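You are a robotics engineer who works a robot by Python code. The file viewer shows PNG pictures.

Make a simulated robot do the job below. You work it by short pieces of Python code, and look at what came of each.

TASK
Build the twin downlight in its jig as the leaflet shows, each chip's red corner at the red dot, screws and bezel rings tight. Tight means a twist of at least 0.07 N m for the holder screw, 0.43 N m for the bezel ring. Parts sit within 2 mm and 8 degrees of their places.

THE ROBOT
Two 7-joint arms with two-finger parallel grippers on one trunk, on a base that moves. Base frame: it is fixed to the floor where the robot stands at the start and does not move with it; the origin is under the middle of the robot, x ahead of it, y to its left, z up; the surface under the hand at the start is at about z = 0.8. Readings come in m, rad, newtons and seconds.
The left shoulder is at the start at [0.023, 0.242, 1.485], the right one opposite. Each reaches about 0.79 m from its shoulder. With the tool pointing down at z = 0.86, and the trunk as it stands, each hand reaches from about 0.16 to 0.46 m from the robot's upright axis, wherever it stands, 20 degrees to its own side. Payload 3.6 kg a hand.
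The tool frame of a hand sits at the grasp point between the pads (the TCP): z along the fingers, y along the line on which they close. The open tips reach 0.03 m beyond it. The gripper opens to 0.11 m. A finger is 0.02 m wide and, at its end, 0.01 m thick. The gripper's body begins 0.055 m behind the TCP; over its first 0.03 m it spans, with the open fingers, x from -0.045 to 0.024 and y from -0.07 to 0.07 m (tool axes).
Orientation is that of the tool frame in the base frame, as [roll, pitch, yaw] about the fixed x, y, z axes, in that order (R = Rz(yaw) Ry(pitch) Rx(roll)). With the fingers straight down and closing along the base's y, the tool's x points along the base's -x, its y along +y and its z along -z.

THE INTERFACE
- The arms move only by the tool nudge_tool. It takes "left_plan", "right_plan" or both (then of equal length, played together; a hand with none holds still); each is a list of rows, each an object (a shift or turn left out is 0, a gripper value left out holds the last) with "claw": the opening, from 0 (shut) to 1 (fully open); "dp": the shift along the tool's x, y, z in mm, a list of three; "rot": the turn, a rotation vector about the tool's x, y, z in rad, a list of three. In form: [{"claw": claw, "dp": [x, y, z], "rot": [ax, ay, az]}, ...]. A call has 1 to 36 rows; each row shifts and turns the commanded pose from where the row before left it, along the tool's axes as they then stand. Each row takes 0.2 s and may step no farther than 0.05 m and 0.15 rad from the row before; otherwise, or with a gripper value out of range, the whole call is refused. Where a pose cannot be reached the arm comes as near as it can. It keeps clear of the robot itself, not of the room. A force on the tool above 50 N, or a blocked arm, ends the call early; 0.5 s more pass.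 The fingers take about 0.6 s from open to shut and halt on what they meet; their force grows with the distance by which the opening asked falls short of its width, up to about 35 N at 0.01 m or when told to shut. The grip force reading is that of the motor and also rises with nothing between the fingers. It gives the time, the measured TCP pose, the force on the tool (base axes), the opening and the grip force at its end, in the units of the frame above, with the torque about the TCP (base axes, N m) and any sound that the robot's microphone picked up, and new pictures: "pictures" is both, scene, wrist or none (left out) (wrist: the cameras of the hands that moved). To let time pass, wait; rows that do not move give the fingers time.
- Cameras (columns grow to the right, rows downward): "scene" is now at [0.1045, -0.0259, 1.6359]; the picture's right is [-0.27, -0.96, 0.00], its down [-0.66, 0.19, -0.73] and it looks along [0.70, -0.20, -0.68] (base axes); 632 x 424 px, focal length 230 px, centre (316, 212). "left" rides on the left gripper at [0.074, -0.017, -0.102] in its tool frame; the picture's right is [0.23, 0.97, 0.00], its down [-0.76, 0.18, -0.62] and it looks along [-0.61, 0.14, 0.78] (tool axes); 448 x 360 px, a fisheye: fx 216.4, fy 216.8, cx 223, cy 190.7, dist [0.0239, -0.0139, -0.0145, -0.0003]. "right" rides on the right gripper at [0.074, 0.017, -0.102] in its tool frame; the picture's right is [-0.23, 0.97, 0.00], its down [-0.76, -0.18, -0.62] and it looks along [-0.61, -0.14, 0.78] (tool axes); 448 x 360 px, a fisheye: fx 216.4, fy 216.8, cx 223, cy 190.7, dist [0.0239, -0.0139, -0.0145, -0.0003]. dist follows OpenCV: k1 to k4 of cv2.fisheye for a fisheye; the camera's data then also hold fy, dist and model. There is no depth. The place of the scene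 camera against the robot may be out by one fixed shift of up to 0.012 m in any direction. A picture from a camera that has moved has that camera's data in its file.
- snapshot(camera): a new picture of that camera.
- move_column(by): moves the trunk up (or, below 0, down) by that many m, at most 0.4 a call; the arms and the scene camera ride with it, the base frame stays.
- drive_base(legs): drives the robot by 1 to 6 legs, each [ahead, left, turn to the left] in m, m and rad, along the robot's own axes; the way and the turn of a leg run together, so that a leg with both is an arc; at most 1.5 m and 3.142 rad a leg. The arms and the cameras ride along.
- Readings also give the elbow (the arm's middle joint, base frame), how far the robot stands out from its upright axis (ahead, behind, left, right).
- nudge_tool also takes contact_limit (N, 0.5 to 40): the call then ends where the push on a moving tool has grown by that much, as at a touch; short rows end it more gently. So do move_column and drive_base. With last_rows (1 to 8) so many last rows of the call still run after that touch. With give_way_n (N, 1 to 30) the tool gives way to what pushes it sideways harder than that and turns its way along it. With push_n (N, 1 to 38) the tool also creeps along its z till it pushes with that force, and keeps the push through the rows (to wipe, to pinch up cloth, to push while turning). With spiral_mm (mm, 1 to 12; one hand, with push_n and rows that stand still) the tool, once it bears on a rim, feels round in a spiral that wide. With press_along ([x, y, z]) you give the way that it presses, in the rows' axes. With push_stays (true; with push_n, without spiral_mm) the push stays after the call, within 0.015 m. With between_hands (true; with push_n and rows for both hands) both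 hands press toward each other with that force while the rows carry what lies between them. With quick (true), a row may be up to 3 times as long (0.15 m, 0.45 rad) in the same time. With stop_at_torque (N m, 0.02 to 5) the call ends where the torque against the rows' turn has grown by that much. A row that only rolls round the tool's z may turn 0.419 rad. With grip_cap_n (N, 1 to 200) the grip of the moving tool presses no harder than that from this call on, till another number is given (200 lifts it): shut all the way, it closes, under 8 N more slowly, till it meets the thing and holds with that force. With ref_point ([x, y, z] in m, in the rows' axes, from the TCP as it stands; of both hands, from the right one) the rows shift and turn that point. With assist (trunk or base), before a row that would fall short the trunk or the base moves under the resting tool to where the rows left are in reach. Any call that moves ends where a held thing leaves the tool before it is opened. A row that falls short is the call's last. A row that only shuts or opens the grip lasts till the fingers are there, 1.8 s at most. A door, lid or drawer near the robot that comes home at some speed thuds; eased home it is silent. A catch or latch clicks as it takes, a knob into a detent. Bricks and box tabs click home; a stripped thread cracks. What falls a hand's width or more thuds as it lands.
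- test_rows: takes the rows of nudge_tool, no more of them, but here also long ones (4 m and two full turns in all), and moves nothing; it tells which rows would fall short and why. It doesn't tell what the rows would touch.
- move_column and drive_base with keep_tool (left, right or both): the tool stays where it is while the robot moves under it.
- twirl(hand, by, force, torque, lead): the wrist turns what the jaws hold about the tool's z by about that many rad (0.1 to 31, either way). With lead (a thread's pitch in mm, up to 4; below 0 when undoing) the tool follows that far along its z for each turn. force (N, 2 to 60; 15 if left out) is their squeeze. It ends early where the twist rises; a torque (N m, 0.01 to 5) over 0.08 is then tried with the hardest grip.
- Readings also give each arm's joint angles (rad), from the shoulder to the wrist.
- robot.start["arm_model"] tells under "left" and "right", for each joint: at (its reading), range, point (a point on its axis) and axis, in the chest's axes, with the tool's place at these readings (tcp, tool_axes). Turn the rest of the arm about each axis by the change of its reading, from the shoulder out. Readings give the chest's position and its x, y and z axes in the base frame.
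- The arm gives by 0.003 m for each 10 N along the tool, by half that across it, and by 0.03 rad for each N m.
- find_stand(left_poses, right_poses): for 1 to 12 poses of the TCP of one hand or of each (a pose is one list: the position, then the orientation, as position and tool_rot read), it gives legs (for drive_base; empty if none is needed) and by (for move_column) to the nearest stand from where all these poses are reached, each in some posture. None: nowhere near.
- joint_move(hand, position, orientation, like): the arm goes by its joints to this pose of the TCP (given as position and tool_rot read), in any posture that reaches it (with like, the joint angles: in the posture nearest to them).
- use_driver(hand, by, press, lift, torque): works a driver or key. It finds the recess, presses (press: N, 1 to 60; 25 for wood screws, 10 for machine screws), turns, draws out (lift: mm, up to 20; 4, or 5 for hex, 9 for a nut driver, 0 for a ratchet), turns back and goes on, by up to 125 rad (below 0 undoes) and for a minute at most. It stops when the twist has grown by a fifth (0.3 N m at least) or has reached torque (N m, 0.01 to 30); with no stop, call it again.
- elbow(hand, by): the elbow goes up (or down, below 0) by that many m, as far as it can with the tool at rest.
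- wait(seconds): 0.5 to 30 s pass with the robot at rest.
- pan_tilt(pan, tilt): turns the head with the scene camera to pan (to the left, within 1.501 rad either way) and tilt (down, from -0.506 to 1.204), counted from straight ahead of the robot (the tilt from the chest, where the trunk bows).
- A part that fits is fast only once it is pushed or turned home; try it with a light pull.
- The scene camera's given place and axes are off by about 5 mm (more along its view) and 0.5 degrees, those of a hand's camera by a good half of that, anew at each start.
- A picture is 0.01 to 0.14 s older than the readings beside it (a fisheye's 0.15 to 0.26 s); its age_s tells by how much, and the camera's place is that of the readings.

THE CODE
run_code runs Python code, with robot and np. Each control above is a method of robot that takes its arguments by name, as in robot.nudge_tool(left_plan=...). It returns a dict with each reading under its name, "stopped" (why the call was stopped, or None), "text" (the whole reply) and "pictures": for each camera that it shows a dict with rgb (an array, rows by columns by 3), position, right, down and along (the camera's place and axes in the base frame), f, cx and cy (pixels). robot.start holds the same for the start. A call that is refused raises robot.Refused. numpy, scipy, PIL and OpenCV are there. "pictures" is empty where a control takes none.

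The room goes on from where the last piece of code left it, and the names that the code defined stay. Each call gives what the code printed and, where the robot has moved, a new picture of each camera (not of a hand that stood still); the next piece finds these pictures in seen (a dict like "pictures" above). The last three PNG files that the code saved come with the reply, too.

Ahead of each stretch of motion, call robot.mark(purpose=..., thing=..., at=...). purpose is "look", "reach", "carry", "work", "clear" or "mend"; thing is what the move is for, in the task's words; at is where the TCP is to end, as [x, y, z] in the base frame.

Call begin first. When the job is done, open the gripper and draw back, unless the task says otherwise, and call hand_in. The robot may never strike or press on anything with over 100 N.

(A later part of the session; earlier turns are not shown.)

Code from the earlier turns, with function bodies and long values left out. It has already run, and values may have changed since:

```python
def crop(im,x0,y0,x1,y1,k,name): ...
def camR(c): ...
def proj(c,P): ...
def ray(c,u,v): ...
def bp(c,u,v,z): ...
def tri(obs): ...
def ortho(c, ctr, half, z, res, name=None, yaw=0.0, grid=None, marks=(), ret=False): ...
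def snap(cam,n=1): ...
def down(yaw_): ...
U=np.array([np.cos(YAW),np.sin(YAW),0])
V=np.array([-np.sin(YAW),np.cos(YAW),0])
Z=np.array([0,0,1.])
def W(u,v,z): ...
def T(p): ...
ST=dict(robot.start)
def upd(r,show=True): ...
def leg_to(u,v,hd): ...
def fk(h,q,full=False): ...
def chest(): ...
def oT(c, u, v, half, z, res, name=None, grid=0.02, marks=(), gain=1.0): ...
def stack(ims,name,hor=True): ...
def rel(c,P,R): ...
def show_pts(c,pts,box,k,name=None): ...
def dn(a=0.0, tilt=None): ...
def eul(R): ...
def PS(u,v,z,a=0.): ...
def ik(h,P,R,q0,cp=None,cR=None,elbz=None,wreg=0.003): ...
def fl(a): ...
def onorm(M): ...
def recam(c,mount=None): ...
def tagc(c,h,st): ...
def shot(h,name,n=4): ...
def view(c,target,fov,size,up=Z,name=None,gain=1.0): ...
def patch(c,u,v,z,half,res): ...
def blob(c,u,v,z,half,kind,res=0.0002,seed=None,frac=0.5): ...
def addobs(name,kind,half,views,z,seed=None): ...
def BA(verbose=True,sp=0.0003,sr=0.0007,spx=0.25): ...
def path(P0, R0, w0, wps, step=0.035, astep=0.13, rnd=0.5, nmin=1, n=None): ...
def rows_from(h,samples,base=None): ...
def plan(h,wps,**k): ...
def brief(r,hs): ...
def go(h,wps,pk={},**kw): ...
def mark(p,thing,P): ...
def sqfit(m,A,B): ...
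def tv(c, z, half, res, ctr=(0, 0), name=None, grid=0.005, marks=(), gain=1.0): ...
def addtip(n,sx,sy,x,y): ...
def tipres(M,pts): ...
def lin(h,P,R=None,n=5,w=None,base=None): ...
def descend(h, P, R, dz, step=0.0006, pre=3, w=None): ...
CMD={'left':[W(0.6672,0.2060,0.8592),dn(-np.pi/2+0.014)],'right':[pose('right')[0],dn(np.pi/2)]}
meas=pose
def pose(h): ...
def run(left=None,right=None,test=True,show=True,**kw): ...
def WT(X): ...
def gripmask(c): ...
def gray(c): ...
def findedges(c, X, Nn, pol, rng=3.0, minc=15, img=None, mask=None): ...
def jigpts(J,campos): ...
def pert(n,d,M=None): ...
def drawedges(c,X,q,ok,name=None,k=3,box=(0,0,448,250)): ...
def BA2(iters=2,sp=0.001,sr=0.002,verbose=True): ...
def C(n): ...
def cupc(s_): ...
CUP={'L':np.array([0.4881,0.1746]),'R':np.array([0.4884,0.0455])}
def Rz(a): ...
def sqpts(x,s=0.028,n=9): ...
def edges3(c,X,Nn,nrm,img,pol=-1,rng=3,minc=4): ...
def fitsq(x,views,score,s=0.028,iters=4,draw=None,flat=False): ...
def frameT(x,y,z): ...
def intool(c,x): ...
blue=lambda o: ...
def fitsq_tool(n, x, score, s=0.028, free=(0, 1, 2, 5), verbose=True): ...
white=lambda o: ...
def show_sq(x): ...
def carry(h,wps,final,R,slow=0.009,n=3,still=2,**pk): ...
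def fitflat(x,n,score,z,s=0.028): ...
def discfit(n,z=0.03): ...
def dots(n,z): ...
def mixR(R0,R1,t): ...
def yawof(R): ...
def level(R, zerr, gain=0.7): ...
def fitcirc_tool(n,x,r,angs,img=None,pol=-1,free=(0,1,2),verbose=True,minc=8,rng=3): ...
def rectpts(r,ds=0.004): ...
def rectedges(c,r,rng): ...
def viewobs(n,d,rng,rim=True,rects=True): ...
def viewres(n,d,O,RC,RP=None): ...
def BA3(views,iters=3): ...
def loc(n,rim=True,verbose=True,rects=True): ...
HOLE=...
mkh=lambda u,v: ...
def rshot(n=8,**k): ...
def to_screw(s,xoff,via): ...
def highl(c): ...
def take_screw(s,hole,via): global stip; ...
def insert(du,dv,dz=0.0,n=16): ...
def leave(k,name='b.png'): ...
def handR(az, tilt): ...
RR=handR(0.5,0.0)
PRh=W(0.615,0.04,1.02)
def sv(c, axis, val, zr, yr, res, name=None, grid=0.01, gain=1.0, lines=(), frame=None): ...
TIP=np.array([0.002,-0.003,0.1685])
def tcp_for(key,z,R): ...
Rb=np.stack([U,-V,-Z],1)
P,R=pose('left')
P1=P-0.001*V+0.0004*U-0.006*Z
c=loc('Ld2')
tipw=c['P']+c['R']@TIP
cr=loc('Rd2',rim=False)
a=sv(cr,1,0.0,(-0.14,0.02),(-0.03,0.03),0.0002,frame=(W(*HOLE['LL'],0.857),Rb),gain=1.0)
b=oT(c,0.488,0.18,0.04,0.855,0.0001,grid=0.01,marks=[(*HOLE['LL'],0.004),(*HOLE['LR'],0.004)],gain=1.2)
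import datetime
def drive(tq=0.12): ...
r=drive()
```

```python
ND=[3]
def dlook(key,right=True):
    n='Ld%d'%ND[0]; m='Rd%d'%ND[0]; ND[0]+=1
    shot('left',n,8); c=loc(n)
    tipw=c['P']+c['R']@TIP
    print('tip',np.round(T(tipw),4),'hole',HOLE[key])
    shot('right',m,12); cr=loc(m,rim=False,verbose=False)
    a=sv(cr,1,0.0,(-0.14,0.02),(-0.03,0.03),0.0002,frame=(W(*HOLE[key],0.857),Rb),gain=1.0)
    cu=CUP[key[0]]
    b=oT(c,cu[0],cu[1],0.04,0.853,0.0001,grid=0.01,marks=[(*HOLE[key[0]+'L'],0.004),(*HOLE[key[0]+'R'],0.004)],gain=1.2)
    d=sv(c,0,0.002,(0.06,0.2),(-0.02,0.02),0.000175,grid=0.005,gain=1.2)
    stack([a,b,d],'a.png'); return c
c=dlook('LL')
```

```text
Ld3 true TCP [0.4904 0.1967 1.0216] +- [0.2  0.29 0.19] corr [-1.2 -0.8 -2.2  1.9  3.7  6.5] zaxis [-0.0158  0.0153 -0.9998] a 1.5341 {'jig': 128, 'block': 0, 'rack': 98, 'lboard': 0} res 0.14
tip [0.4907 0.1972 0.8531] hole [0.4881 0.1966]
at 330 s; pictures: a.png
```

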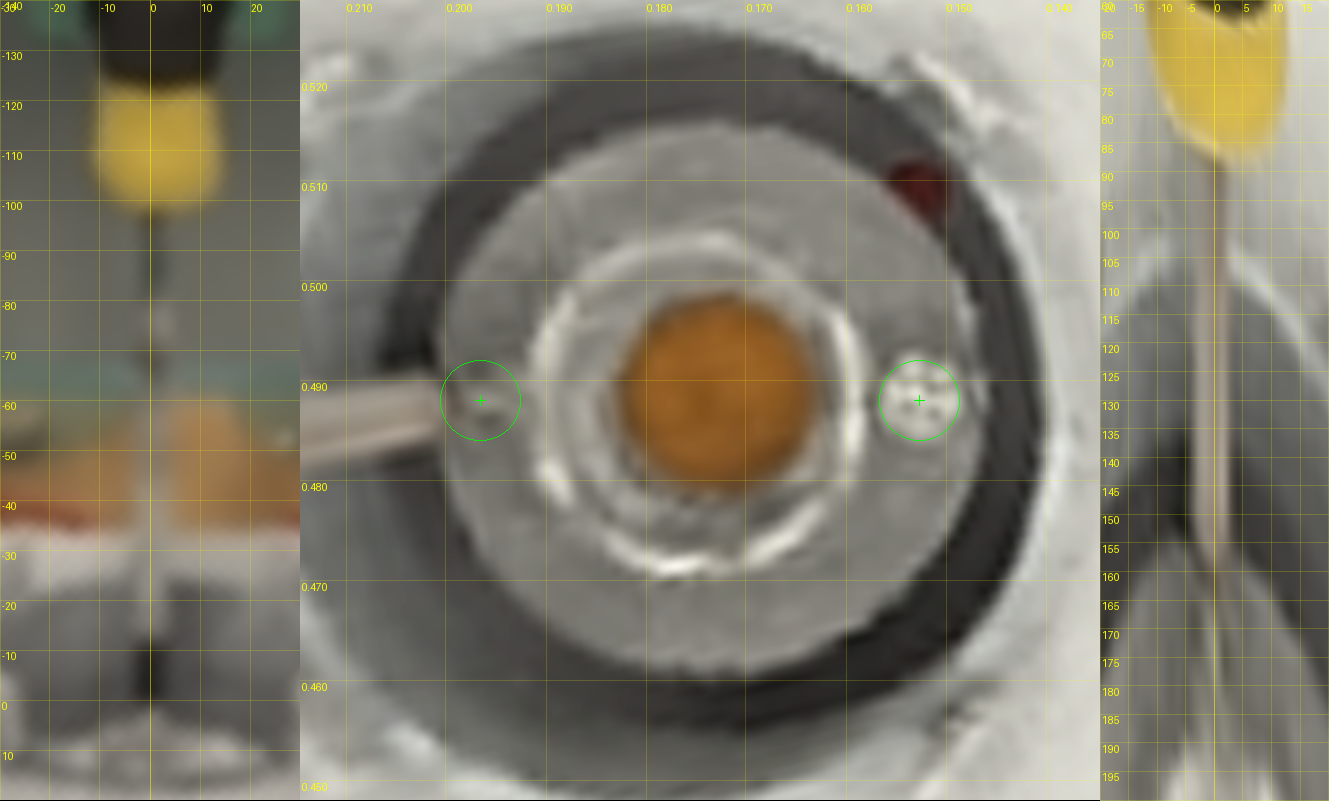

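```python
TIP=np.array([0.002,-0.0007,0.1685])
r=drive()
c=dlook('LL')
```

```text
t 337.4 stopped the twist has grown {'turned': 0.506} tip [0.4879 0.198  0.8476] z [-0.005 -0.004 -1.   ] a -2.33 q7 -0.182 w 0.0292 F [0.0, -0.1, 0.2] M [0.02, 0.02, 0.03]
Ld4 true TCP [0.489  0.197  1.0168] +- [0.2  0.15 0.24] corr [ 1.2  0.2  0.7 -4.   2.8 -0.2] zaxis [-0.0073 -0.0079 -0.9999] a -2.3288 {'jig': 137, 'block': 64, 'rack': 144, 'lboard': 3} res 0.18
tip [0.4886 0.1976 0.8483] hole [0.4881 0.1966]
at 337 s; pictures: scene, left, a.png
```

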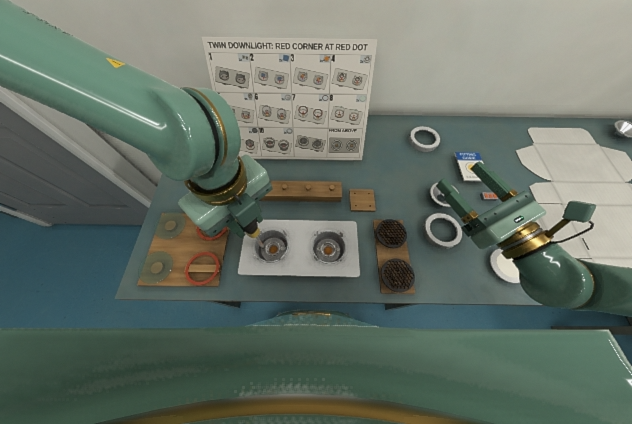

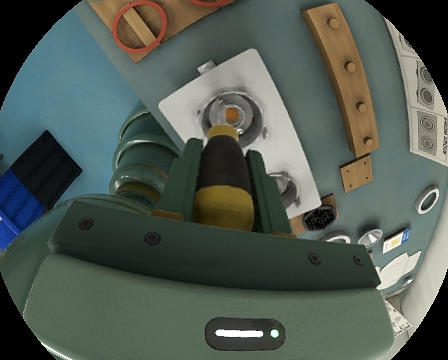

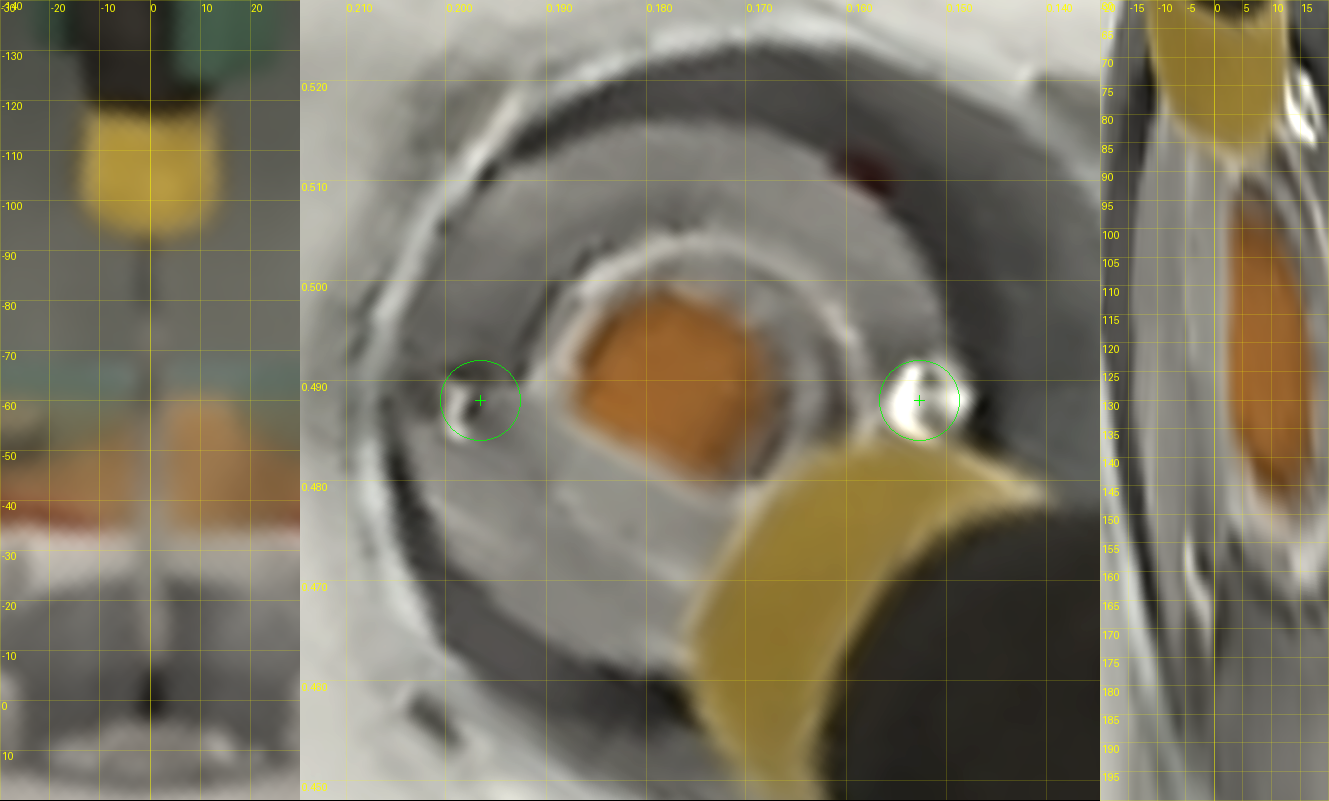

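```python
mark('work','holder screw 1',meas('left')[0])
rows=[{} for _ in range(5)]+[{'rot':[0,0,0.025]} for _ in range(14)]+[{},{},{}]
try:
    r=run(left=rows,push_n=10,stop_at_torque=0.09,ref_point=fl(TIP),test=False)
    print(r['text'])
except robot.Refused as e: print('refused',e)
```

```text
t 341.2 stopped: stopped in row 11 (left hand): the torque grew by the amount asked; the commanded pose is now the measured one
  left T [0.4889 0.1956 1.0153] a -2.464 zaxis [-0.006  0.004 -1.   ] F [-0.1  0.9  0.1] M [0.07 0.07 0.03] w 0.0292 g 35.0 
     q [1.986, 0.499, -2.107, 2.368, 1.885, -1.307, -0.307] elb [0.52 0.45 1.34]
  >> left joints allow a turn about the tool's z of : [2.793, -3.491]
  >> stopped in row 11 (left hand) : the torque grew by the amount asked; the commanded pose is now the measured one
   cmd [0.4889 0.1956 1.0153] meas-cmd mm [0. 0. 0.]
time: 341.2
left_position: [0.5247, 0.044, 1.0153]
left_tool_rot: [-3.135, 0.002, 0.381]
left_contact_force: [0.2, 0.9, 0.1]
left_wrist_torque: [0.09, 0.05, 0.03]
left_gripper_width: 0.0292
left_grip_force: 35.0
left_joint angles: [1.986, 0.499, -2.107, 2.368, 1.885, -1.307, -0.307]
left_elbow: [0.627, 0.2794, 1.3374]
right_position: [0.4779, -0.3557, 1.021]
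right_tool_rot: [-0.576, -1.564, -2.371]
right_contact_force: [-0.1, -0.1, -0.1]
right_wrist_torque: [-0.01, -0.03, 0.01]
right_gripper_width: 0.0747
right_grip_force: 0.1
right_joint angles: [1.168, 1.491, -2.136, 2.274, -1.288, -1.075, -0.335]
right_elbow: [0.14, -0.5314, 1.2209]
left joints allow a turn about the tool's z of: [2.793, -3.491]
trunk travel left (down, up): [-0.374, 0.389]
robot x, y, heading: [0.2107, 0.0251, -0.287]
stands out: [0.411, 0.316, 0.44, 0.619]
chest position: [0.2406, 0.0093, 1.2587]
chest axes: [[0.9557, -0.2805, -0.0896], [0.2816, 0.9595, 0.0001], [0.0859, -0.0254, 0.996]]
head pan, tilt: [0.0, 1.101]
stopped in row 11 (left hand): the torque grew by the amount asked; the commanded pose is now the measured one
at 341 s; pictures: scene, left
```

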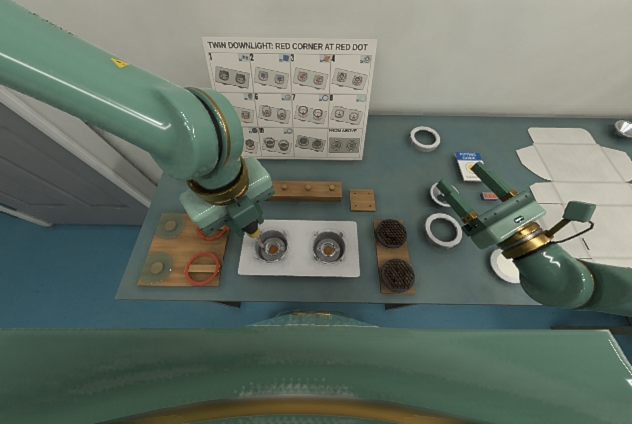

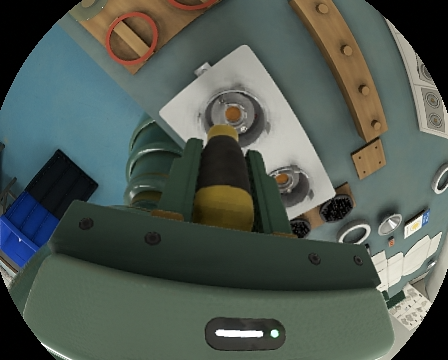

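```python
def hop(k0,k1,zt=0.8645,zc=0.869,a=None):
    P,R=pose('left'); tip=P+R@TIP
    d=W(*HOLE[k1],0)-W(*HOLE[k0],0)
    R1=dn(yawof(R) if a is None else a)
    t1=tip+d; t1[2]=zt; P1=t1-R1@TIP
    Pa=P.copy(); Pa[2]=zc+0.1685; Pb=P1.copy(); Pb[2]=zc+0.1685
    mark('carry','screwdriver to the next holder screw',P1)
    rows=rows_from('left',lin('left',P+Z*0.008,R,1))
    b=(P+Z*0.008,R)
    rows+=rows_from('left',path(b[0],R,None,[(Pa,R),(Pb,R1),(P1,R1)],step=0.02,rnd=0.3),base=b)+[{},{}]
    return run(left=rows)
r=hop('LL','LR')
c=dlook('LR')
```

```text
t 342.9 stopped: None
  left T [0.4888 0.1514 1.0326] a -2.466 zaxis [-0.006  0.004 -1.   ] F [0.2 0.2 0. ] M [0.01 0.   0.  ] w 0.0292 g 35.7 
     q [2.014, 0.354, -2.035, 2.295, 1.981, -1.302, -0.262] elb [0.53 0.41 1.35]
  >> left_mean force : [-0.03, -0.86, -1.59]
  >> right_mean force : [0.09, -0.23, 0.09]
  >> left joints allow a turn about the tool's z of : [2.967, -4.189]
   cmd [0.488 0.151 1.033] meas-cmd mm [ 0.8  0.4 -0.4]
Ld5 true TCP [0.4891 0.1529 1.0329] +- [0.21 0.19 0.19] corr [ 0.3  1.5  0.3 -5.1 -0.5  2.5] zaxis [-0.0052 -0.0012 -1.    ] a -2.4632 {'jig': 166, 'block': 64, 'rack': 107, 'lboard': 18} res 0.17
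tip [0.4893 0.1545 0.8644] hole [0.488  0.1526]
at 343 s; pictures: scene, left, a.png
```

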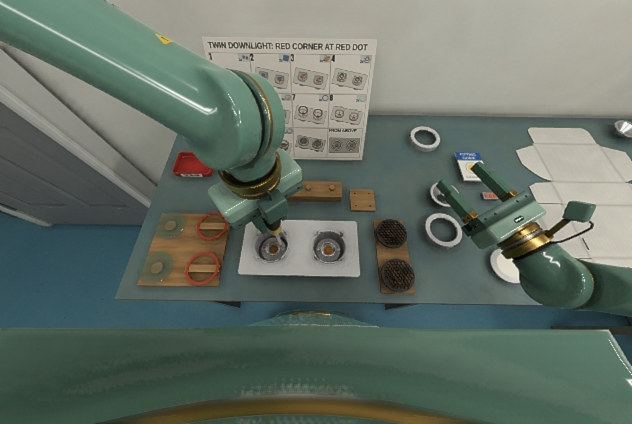

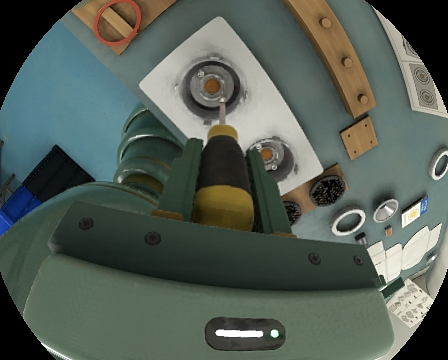

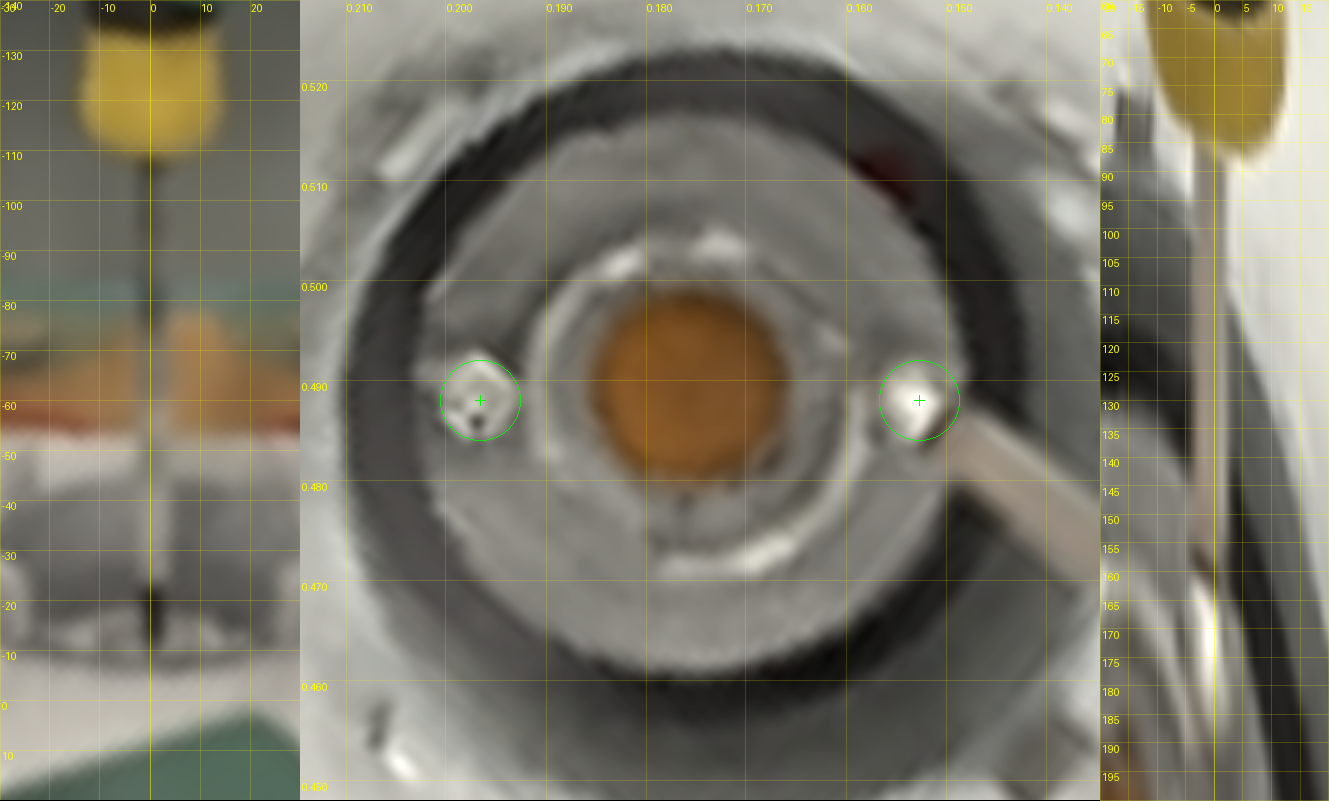

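```python
mark('work','holder screw 2',meas('left')[0]-0.014*Z)
r=drive()
if r['stopped'] is None and len([k for k in r if k not in robot.start])==1 and r['turned']>8: r=drive()
c=dlook('LR')
```

```text
t 405.5 stopped None {'turned': 14.626} tip [0.4886 0.1533 0.8546] z [-0.002  0.016 -1.   ] a 1.63 q7 -2.354 w 0.0292 F [-0.5, -0.4, -1.0] M [0.0, -0.04, 0.0]
t 439.1 stopped the twist has grown {'turned': 9.634} tip [0.4888 0.1528 0.8482] z [ 0.018  0.01  -1.   ] a -0.31 q7 1.656 w 0.0292 F [-0.1, 1.2, 0.9] M [0.07, -0.01, 0.0]
Ld6 true TCP [0.488  0.1503 1.0168] +- [0.2  0.19 0.17] corr [ 0.1 -0.9  0.1  1.9  6.4  7. ] zaxis [ 0.0113  0.0117 -0.9999] a -0.2986 {'jig': 205, 'block': 44, 'rack': 1, 'lboard': 36} res 0.21
tip [0.4878 0.1522 0.8483] hole [0.488  0.1526]
at 439 s; pictures: scene, left, a.png
```

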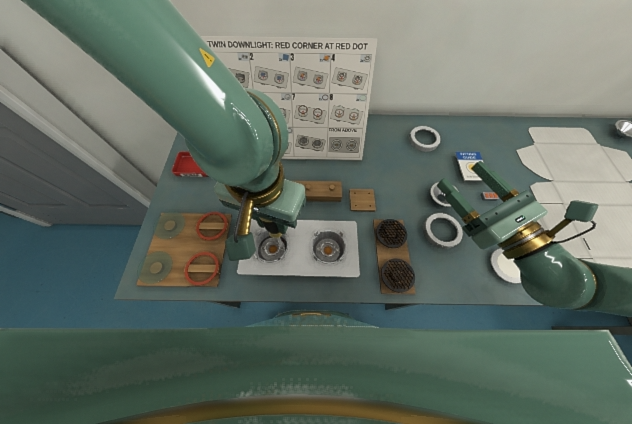

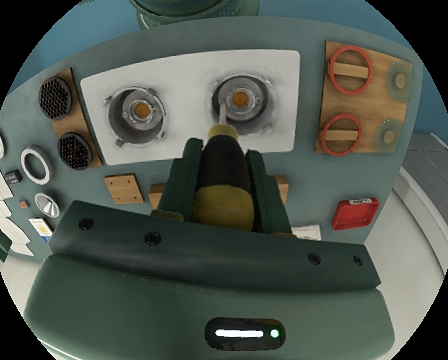

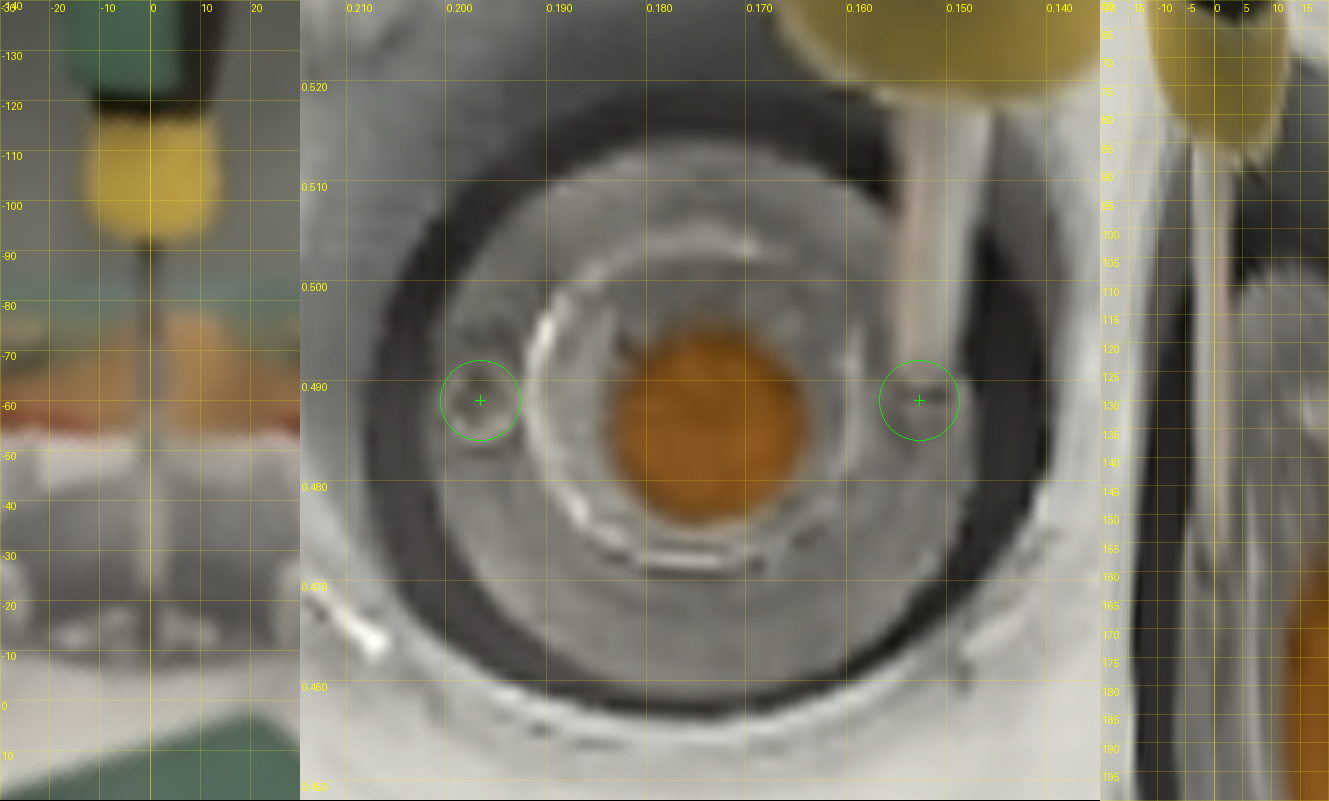

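```python
r=hop('LR','RL',zt=0.864,zc=0.892)
c=dlook('RL')
```

```text
t 441.8 stopped: None
  left T [0.4931 0.0663 1.0309] a -0.307 zaxis [-0.003  0.    -1.   ] F [-0.7 -0.8 -1.3] M [-0.02  0.    0.03] w 0.0292 g 35.1 
     q [2.36, -0.138, -2.243, 2.072, 2.274, -0.775, 1.59] elb [0.49 0.26 1.44]
  >> left_mean force : [-0.08, -0.02, -0.94]
  >> right_mean force : [-0.25, 0.1, -0.06]
  >> left joints allow a turn about the tool's z of : [5.76, -1.92]
   cmd [0.4913 0.0677 1.0325] meas-cmd mm [ 1.8 -1.4 -1.6]
Ld7 true TCP [0.4921 0.0657 1.0318] +- [0.18 0.2  0.13] corr [-1.  -0.6  0.9  3.6 -0.1  6.7] zaxis [-0.0029  0.004  -1.    ] a -0.2999 {'jig': 206, 'block': 16, 'rack': 50, 'lboard': 50} res 0.26
tip [0.4895 0.0663 0.8633] hole [0.4884 0.0675]
at 442 s; pictures: scene, left, a.png
```

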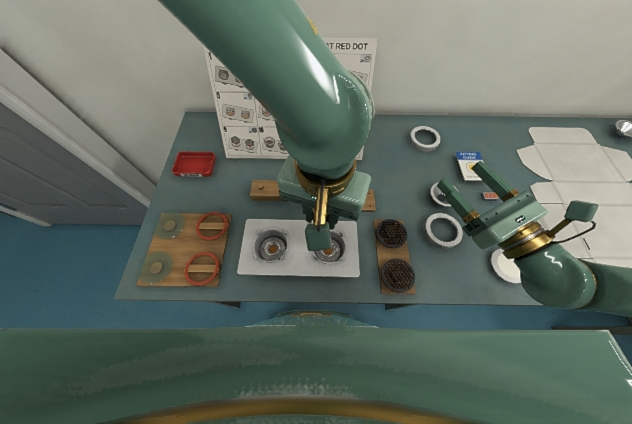

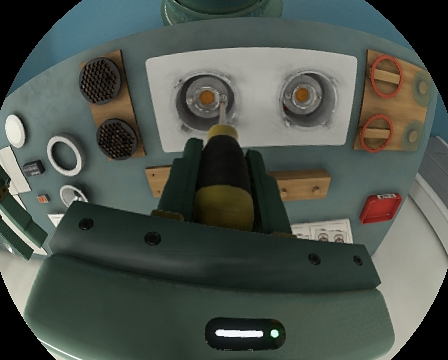

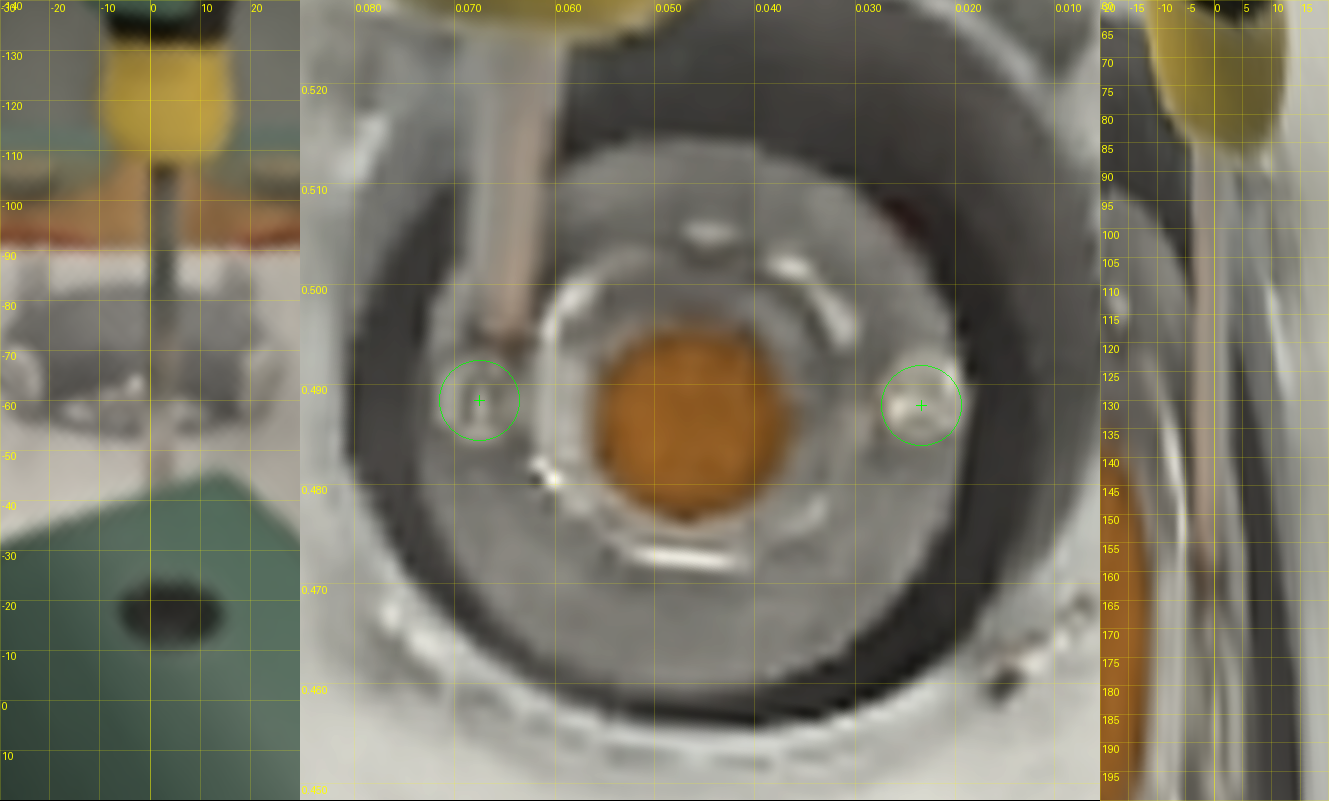

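```python
P,R=pose('left')
mark('work','holder screw 3',P-0.014*Z)
run(left=rows_from('left',lin('left',P-0.0008*U+0.0005*V-0.0005*Z,R,1))+[{}],show=False)
r=drive()
if r['stopped'] is None and len([k for k in r if k not in robot.start])==1 and r['turned']>8: r=drive()
print(r['left_joint angles'])
c=dlook('RL')
```

```text
t 508.8 stopped None {'turned': 17.785} tip [0.4886 0.0702 0.8548] z [ 0.006  0.004 -1.   ] a 1.11 q7 -2.71 w 0.0292 F [-1.0, 0.5, 0.6] M [-0.03, -0.03, 0.0]
t 530.9 stopped the twist has grown {'turned': 8.343} tip [0.4885 0.0696 0.8474] z [-0.011  0.009 -1.   ] a 2.25 q7 -1.665 w 0.0292 F [0.1, -0.1, 1.6] M [0.03, 0.04, -0.02]
[1.759, 0.133, -1.838, 2.068, 2.009, -1.557, -1.665]
Ld8 true TCP [0.4888 0.0673 1.0164] +- [0.18 0.19 0.14] corr [  0.2  -1.8   0.5   1.7  -2.5 -54.3] zaxis [-0.0078  0.0115 -0.9999] a 2.1934 {'jig': 177, 'block': 0, 'rack': 110, 'lboard': 31} res 0.22
tip [0.4892 0.068  0.8478] hole [0.4884 0.0675]
at 531 s; pictures: scene, left, a.png
```

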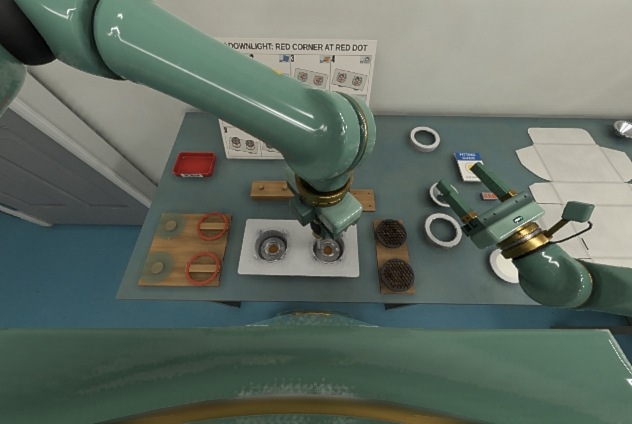

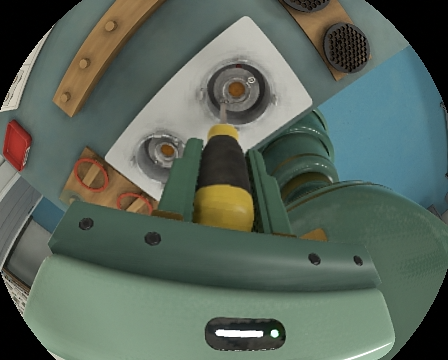

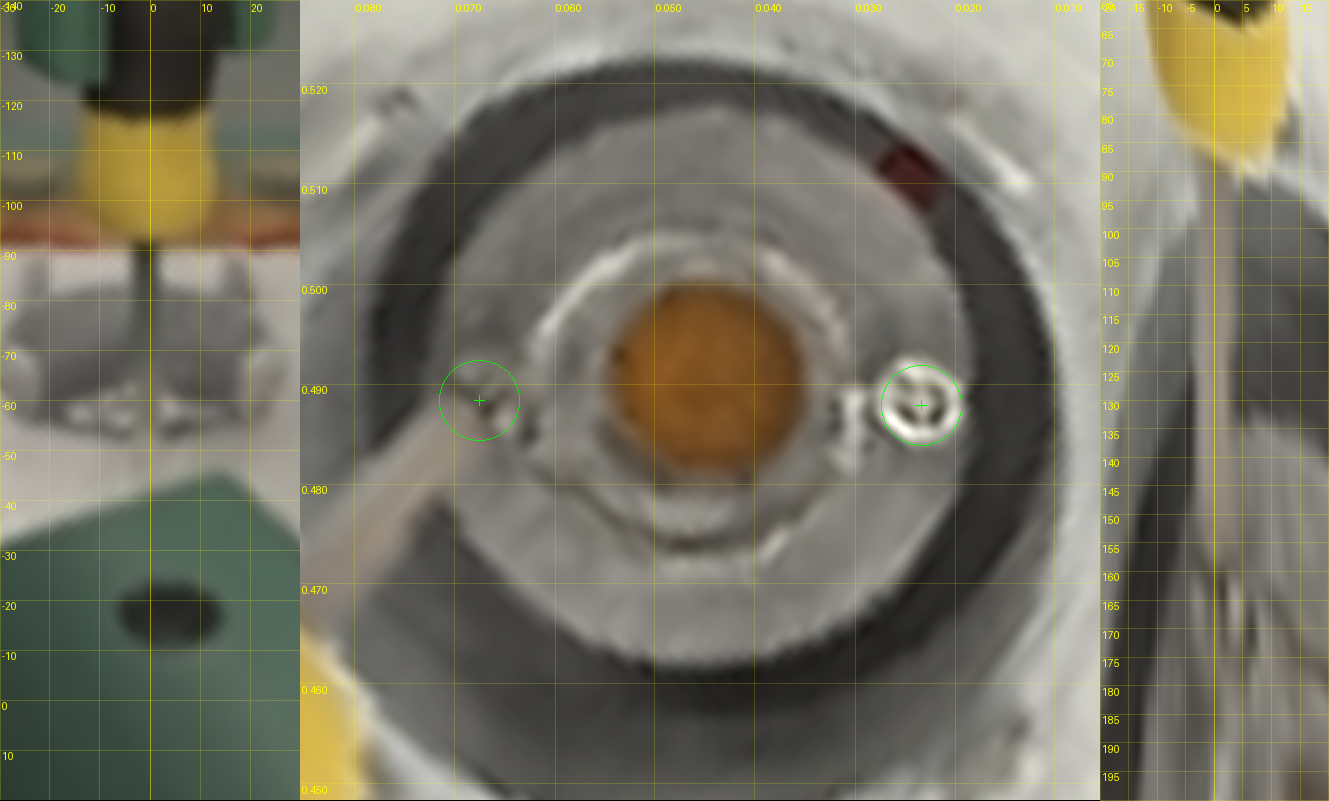

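```python
r=robot.snapshot(camera='left'); print([k for k in r]); 
if 'left_position' in r:
    upd(r,False); print(T(meas('left')[0]),yawof(meas('left')[1]),r['left_wrist_torque'],r['left_contact_force'],r['time']); CMD['left']=list(meas('left'))
```

```text
['stopped', 'text', 'taken', 'pictures']
at 531 s; pictures: none, as the robot has not moved
```

```python
CMD['left']=[c['P'].copy(),c['R'].copy()]
r=hop('RL','RR',zt=0.864,zc=0.869)
c=dlook('RR')
```

```text
t 532.6 stopped: None
  left T [0.4887 0.0272 1.0308] a 2.248 zaxis [ 0.    -0.003 -1.   ] F [-1.2  0.8 -0.5] M [-0.01  0.01  0.  ] w 0.0292 g 35.1 
     q [1.782, 0.01, -1.796, 1.953, 2.066, -1.567, -1.662] elb [0.55 0.3  1.29]
  >> left_mean force : [0.4, -0.5, -0.87]
  >> right_mean force : [0.0, 0.29, 0.08]
  >> left joints allow a turn about the tool's z of : [1.92, -5.585]
   cmd [0.487  0.0251 1.0325] meas-cmd mm [ 1.8  2.1 -1.7]
Ld9 true TCP [0.4891 0.0244 1.0307] +- [0.22 0.2  0.16] corr [ 0.4 -2.9 -0.1  4.7  0.3  3.9] zaxis [-0.0003  0.0021 -1.    ] a 2.2515 {'jig': 156, 'block': 4, 'rack': 129, 'lboard': 44} res 0.20
tip [0.4909 0.0236 0.8622] hole [0.4879 0.0234]
at 533 s; pictures: scene, left, a.png
```

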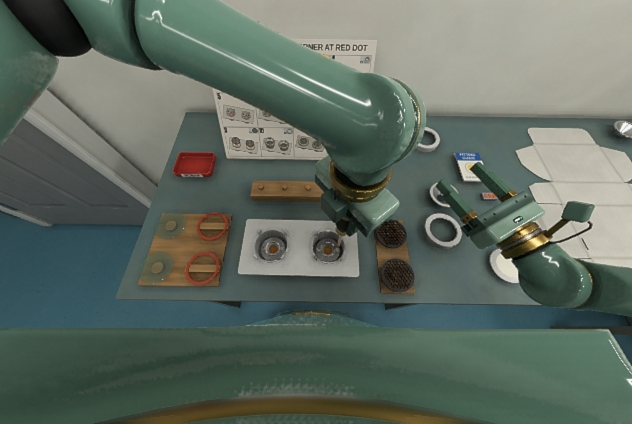

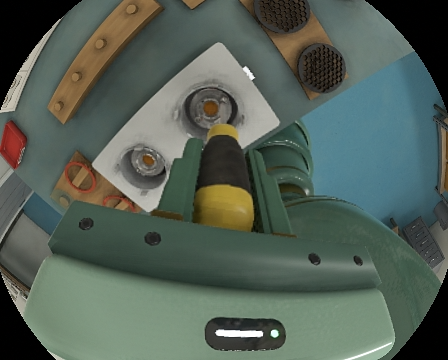

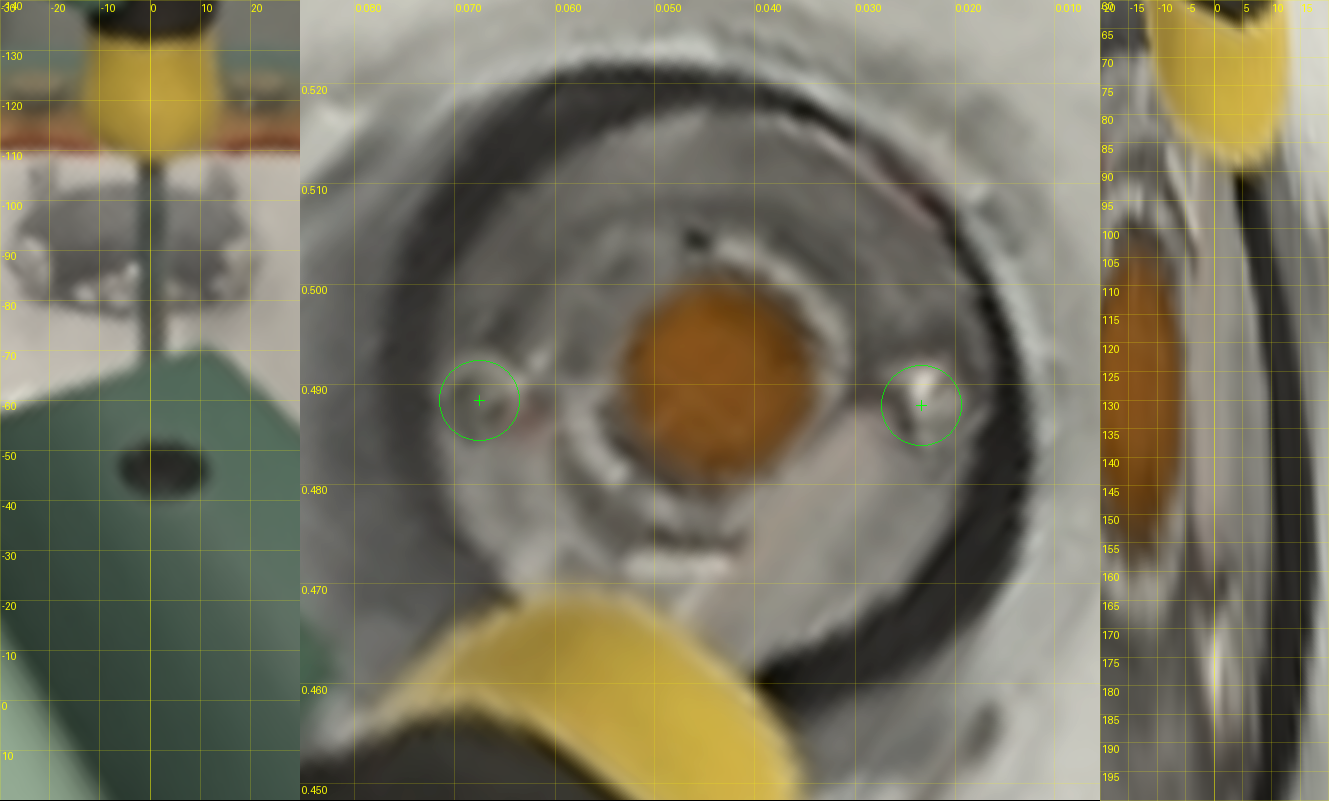

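```python
CMD['left']=list(meas('left'))
P,R=pose('left')
mark('work','holder screw 4',P-0.014*Z)
run(left=rows_from('left',lin('left',P-0.0014*U+0.0002*V+0.0005*Z,R,1))+[{}],show=True)
r=drive()
if r['stopped'] is None and len([k for k in r if k not in robot.start])==1 and r['turned']>8: r=drive()
print(r['left_joint angles'])
c=dlook('RR')
```

```text
t 533.3 stopped: None
  left T [0.4878 0.0274 1.031 ] a 2.248 zaxis [ 0.    -0.003 -1.   ] F [-0.4  0.6 -0.5] M [-0.01 -0.   -0.05] w 0.0292 g 35.1 
     q [1.785, 0.01, -1.796, 1.958, 2.066, -1.567, -1.656] elb [0.55 0.3  1.29]
  >> left joints allow a turn about the tool's z of : [1.92, -5.585]
   cmd [0.4873 0.0274 1.0313] meas-cmd mm [ 0.5 -0.1 -0.3]
t 590.9 stopped None {'turned': 14.067} tip [0.4888 0.0266 0.8542] z [ 0.007  0.009 -1.   ] a 1.04 q7 -2.724 w 0.0292 F [0.2, -0.5, -0.8] M [-0.02, 0.0, 0.01]
t 624.2 stopped the twist has grown {'turned': 10.926} tip [0.4876 0.025  0.8487] z [-0.008 -0.016 -1.   ] a -1.86 q7 0.393 w 0.0292 F [0.4, 0.1, -0.2] M [0.02, 0.01, -0.01]
[1.93, -0.051, -1.965, 1.946, 2.051, -1.272, 0.393]
Ld10 true TCP [0.4893 0.0242 1.0171] +- [0.19 0.22 0.2 ] corr [  0.3  -1.4  -0.1  -1.1   1.1 -13.1] zaxis [-0.009  -0.0175 -0.9998] a -1.8747 {'jig': 123, 'block': 64, 'rack': 86, 'lboard': 10} res 0.18
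tip [0.4877 0.0234 0.8486] hole [0.4879 0.0234]
at 624 s; pictures: scene, left, a.png
```

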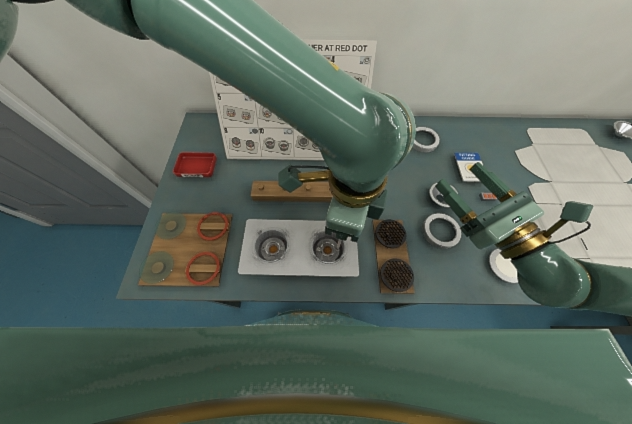

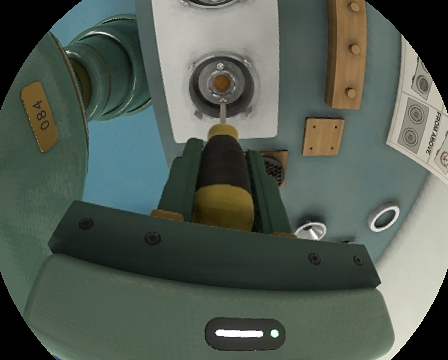

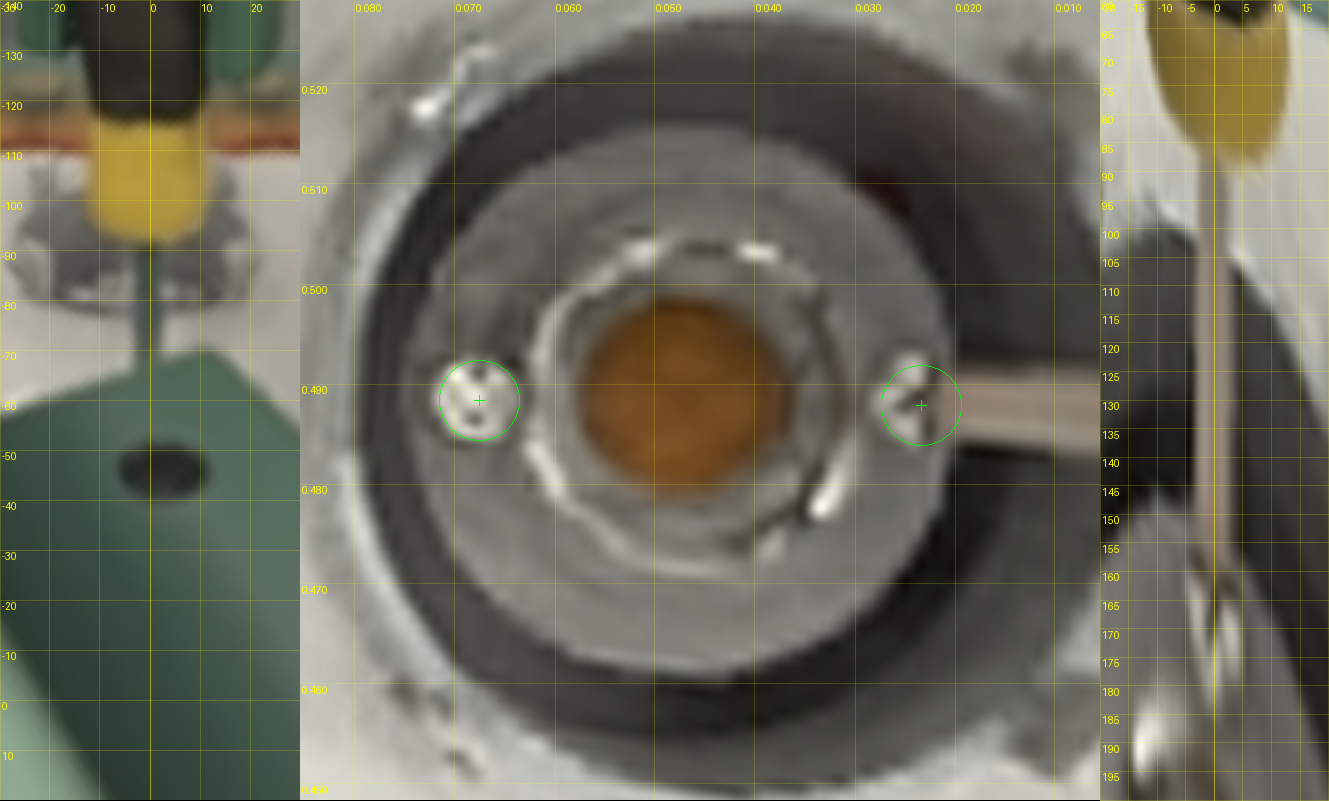

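```python
CMD['left']=list(meas('left'))
P,R=pose('left'); PH=W(0.633,0.048,1.074); RH=dn(-1.07)
Pa=P+Z*0.055
ll=rows_from('left',lin('left',P+Z*0.006,R,1)); b=(P+Z*0.006,R)
ll+=rows_from('left',path(b[0],R,None,[(Pa,dn(-1.75)),(PH,RH)],step=0.03,rnd=0.4),base=b)
Pr=PRh-RR[:,2]*0.05
rr=[{} for _ in range(5)]+plan('right',[(W(0.545,-0.07,1.02),RR,0.065),(Pr,RR,0.06)],step=0.03)+[{},{}]
print(len(ll),len(rr))
mark('carry','screwdriver',PH)
r=run(left=ll,right=rr)
cr=shot('right','Rh6',8); cl=shot('left','Lh6',8)
print('collar in right tool',np.round(cr['R'].T@(cl['P']+cl['R']@np.array([0.001,0,0.055])-cr['P'])*1e3,1))
zz=(cr['R'].T@(cl['P']-cr['P']))[2]
a=tv(cr,zz,(0.1,0.04),0.00025,ctr=(0,0),grid=0.01); a.save('a.png')
```

```text
9 16
t 628.0 stopped: None
  left T [0.6327 0.0481 1.0736] a -1.072 zaxis [-0.001  0.001 -1.   ] F [-0.3 -0.4 -0.3] M [-0.02 -0.02  0.01] w 0.0292 g 35.0 
     q [2.035, 0.014, -2.03, 1.522, 2.398, -1.382, 0.639] elb [0.54 0.3  1.37]
  right T [0.5681 0.016  1.0199] a 0.875 zaxis [0.883 0.47  0.007] F [0.9 0.1 0.6] M [ 0.01  0.01 -0.01] w 0.06 g 0.0 
     q [0.963, 0.738, -1.918, 2.297, -0.567, -1.52, -0.927] elb [ 0.44 -0.35  1.1 ]
  >> left_mean force : [-0.16, -0.08, -0.64]
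  >> right_mean force : [0.14, 0.18, -0.05]
  >> left joints allow a turn about the tool's z of : [4.363, -2.793]
  >> right joints allow a turn about the tool's z of : [6.283, -2.793]
   cmd [0.633 0.048 1.074] meas-cmd mm [-0.3  0.1 -0.4]
   cmd [0.5711 0.016  1.02  ] meas-cmd mm [-3.  -0.1 -0.1]
collar in right tool [-1.8  1.  72.1]
at 628 s; pictures: scene, right, left, a.png
```

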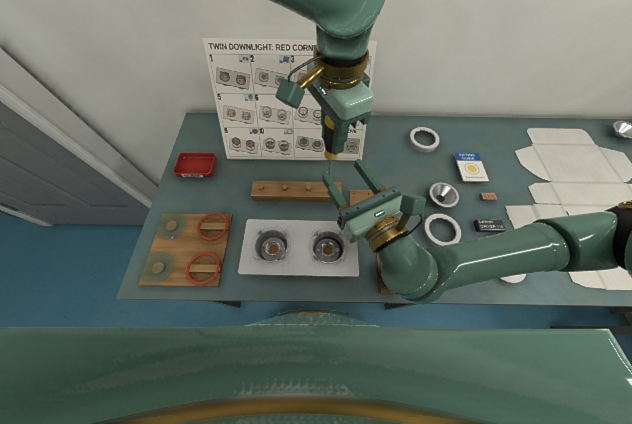

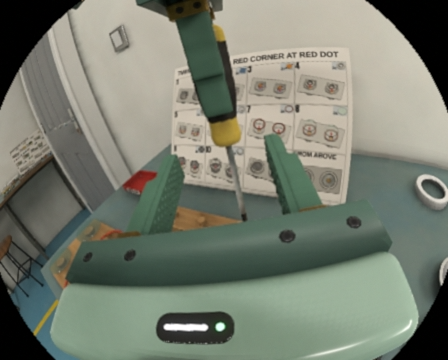

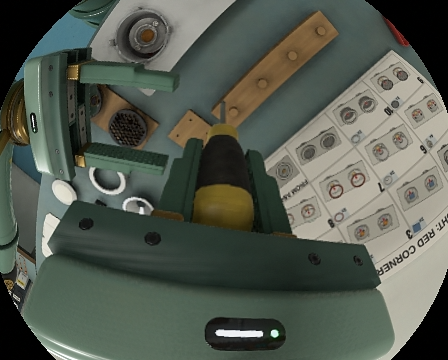

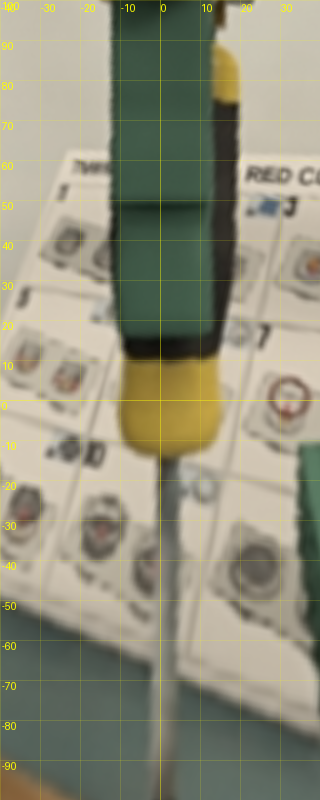

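```python
P,R=pose('right'); P1=P+R@np.array([0,0.002,0.0515])
mark('reach','screwdriver',P1)
rows=plan('right',[(P1,R,0.042)],step=0.018)+[{},{'claw':0.0},{},{}]
r=run(right=rows,grip_cap_n=200)
for h in('left','right'): print(h,ST[h+'_mean force'],ST[h+'_wrist_torque'],ST[h+'_gripper_width'],ST[h+'_grip_force'])
```

```text
t 630.1 stopped: None
  right T [0.6136 0.0395 1.0224] a 0.953 zaxis [0.882 0.47  0.011] F [ 1.7 -2.4  0.7] M [0.06 0.01 0.  ] w 0.0264 g 35.3 
     q [1.04, 0.654, -1.864, 2.176, -0.478, -1.45, -0.92] elb [ 0.46 -0.33  1.1 ]
  >> left_mean force : [-0.12, 1.49, -1.23]
  >> right_mean force : [0.22, -1.47, 0.19]
  >> right joints allow a turn about the tool's z of : [6.283, -2.793]
   cmd [0.6173 0.039  1.02  ] meas-cmd mm [-3.7  0.5  2.4]
left [-0.12, 1.49, -1.23] [0.1, -0.02, -0.05] 0.0292 35.4
right [0.22, -1.47, 0.19] [0.06, -0.01, 0.0] 0.0264 35.3
at 630 s; pictures: scene, right
```

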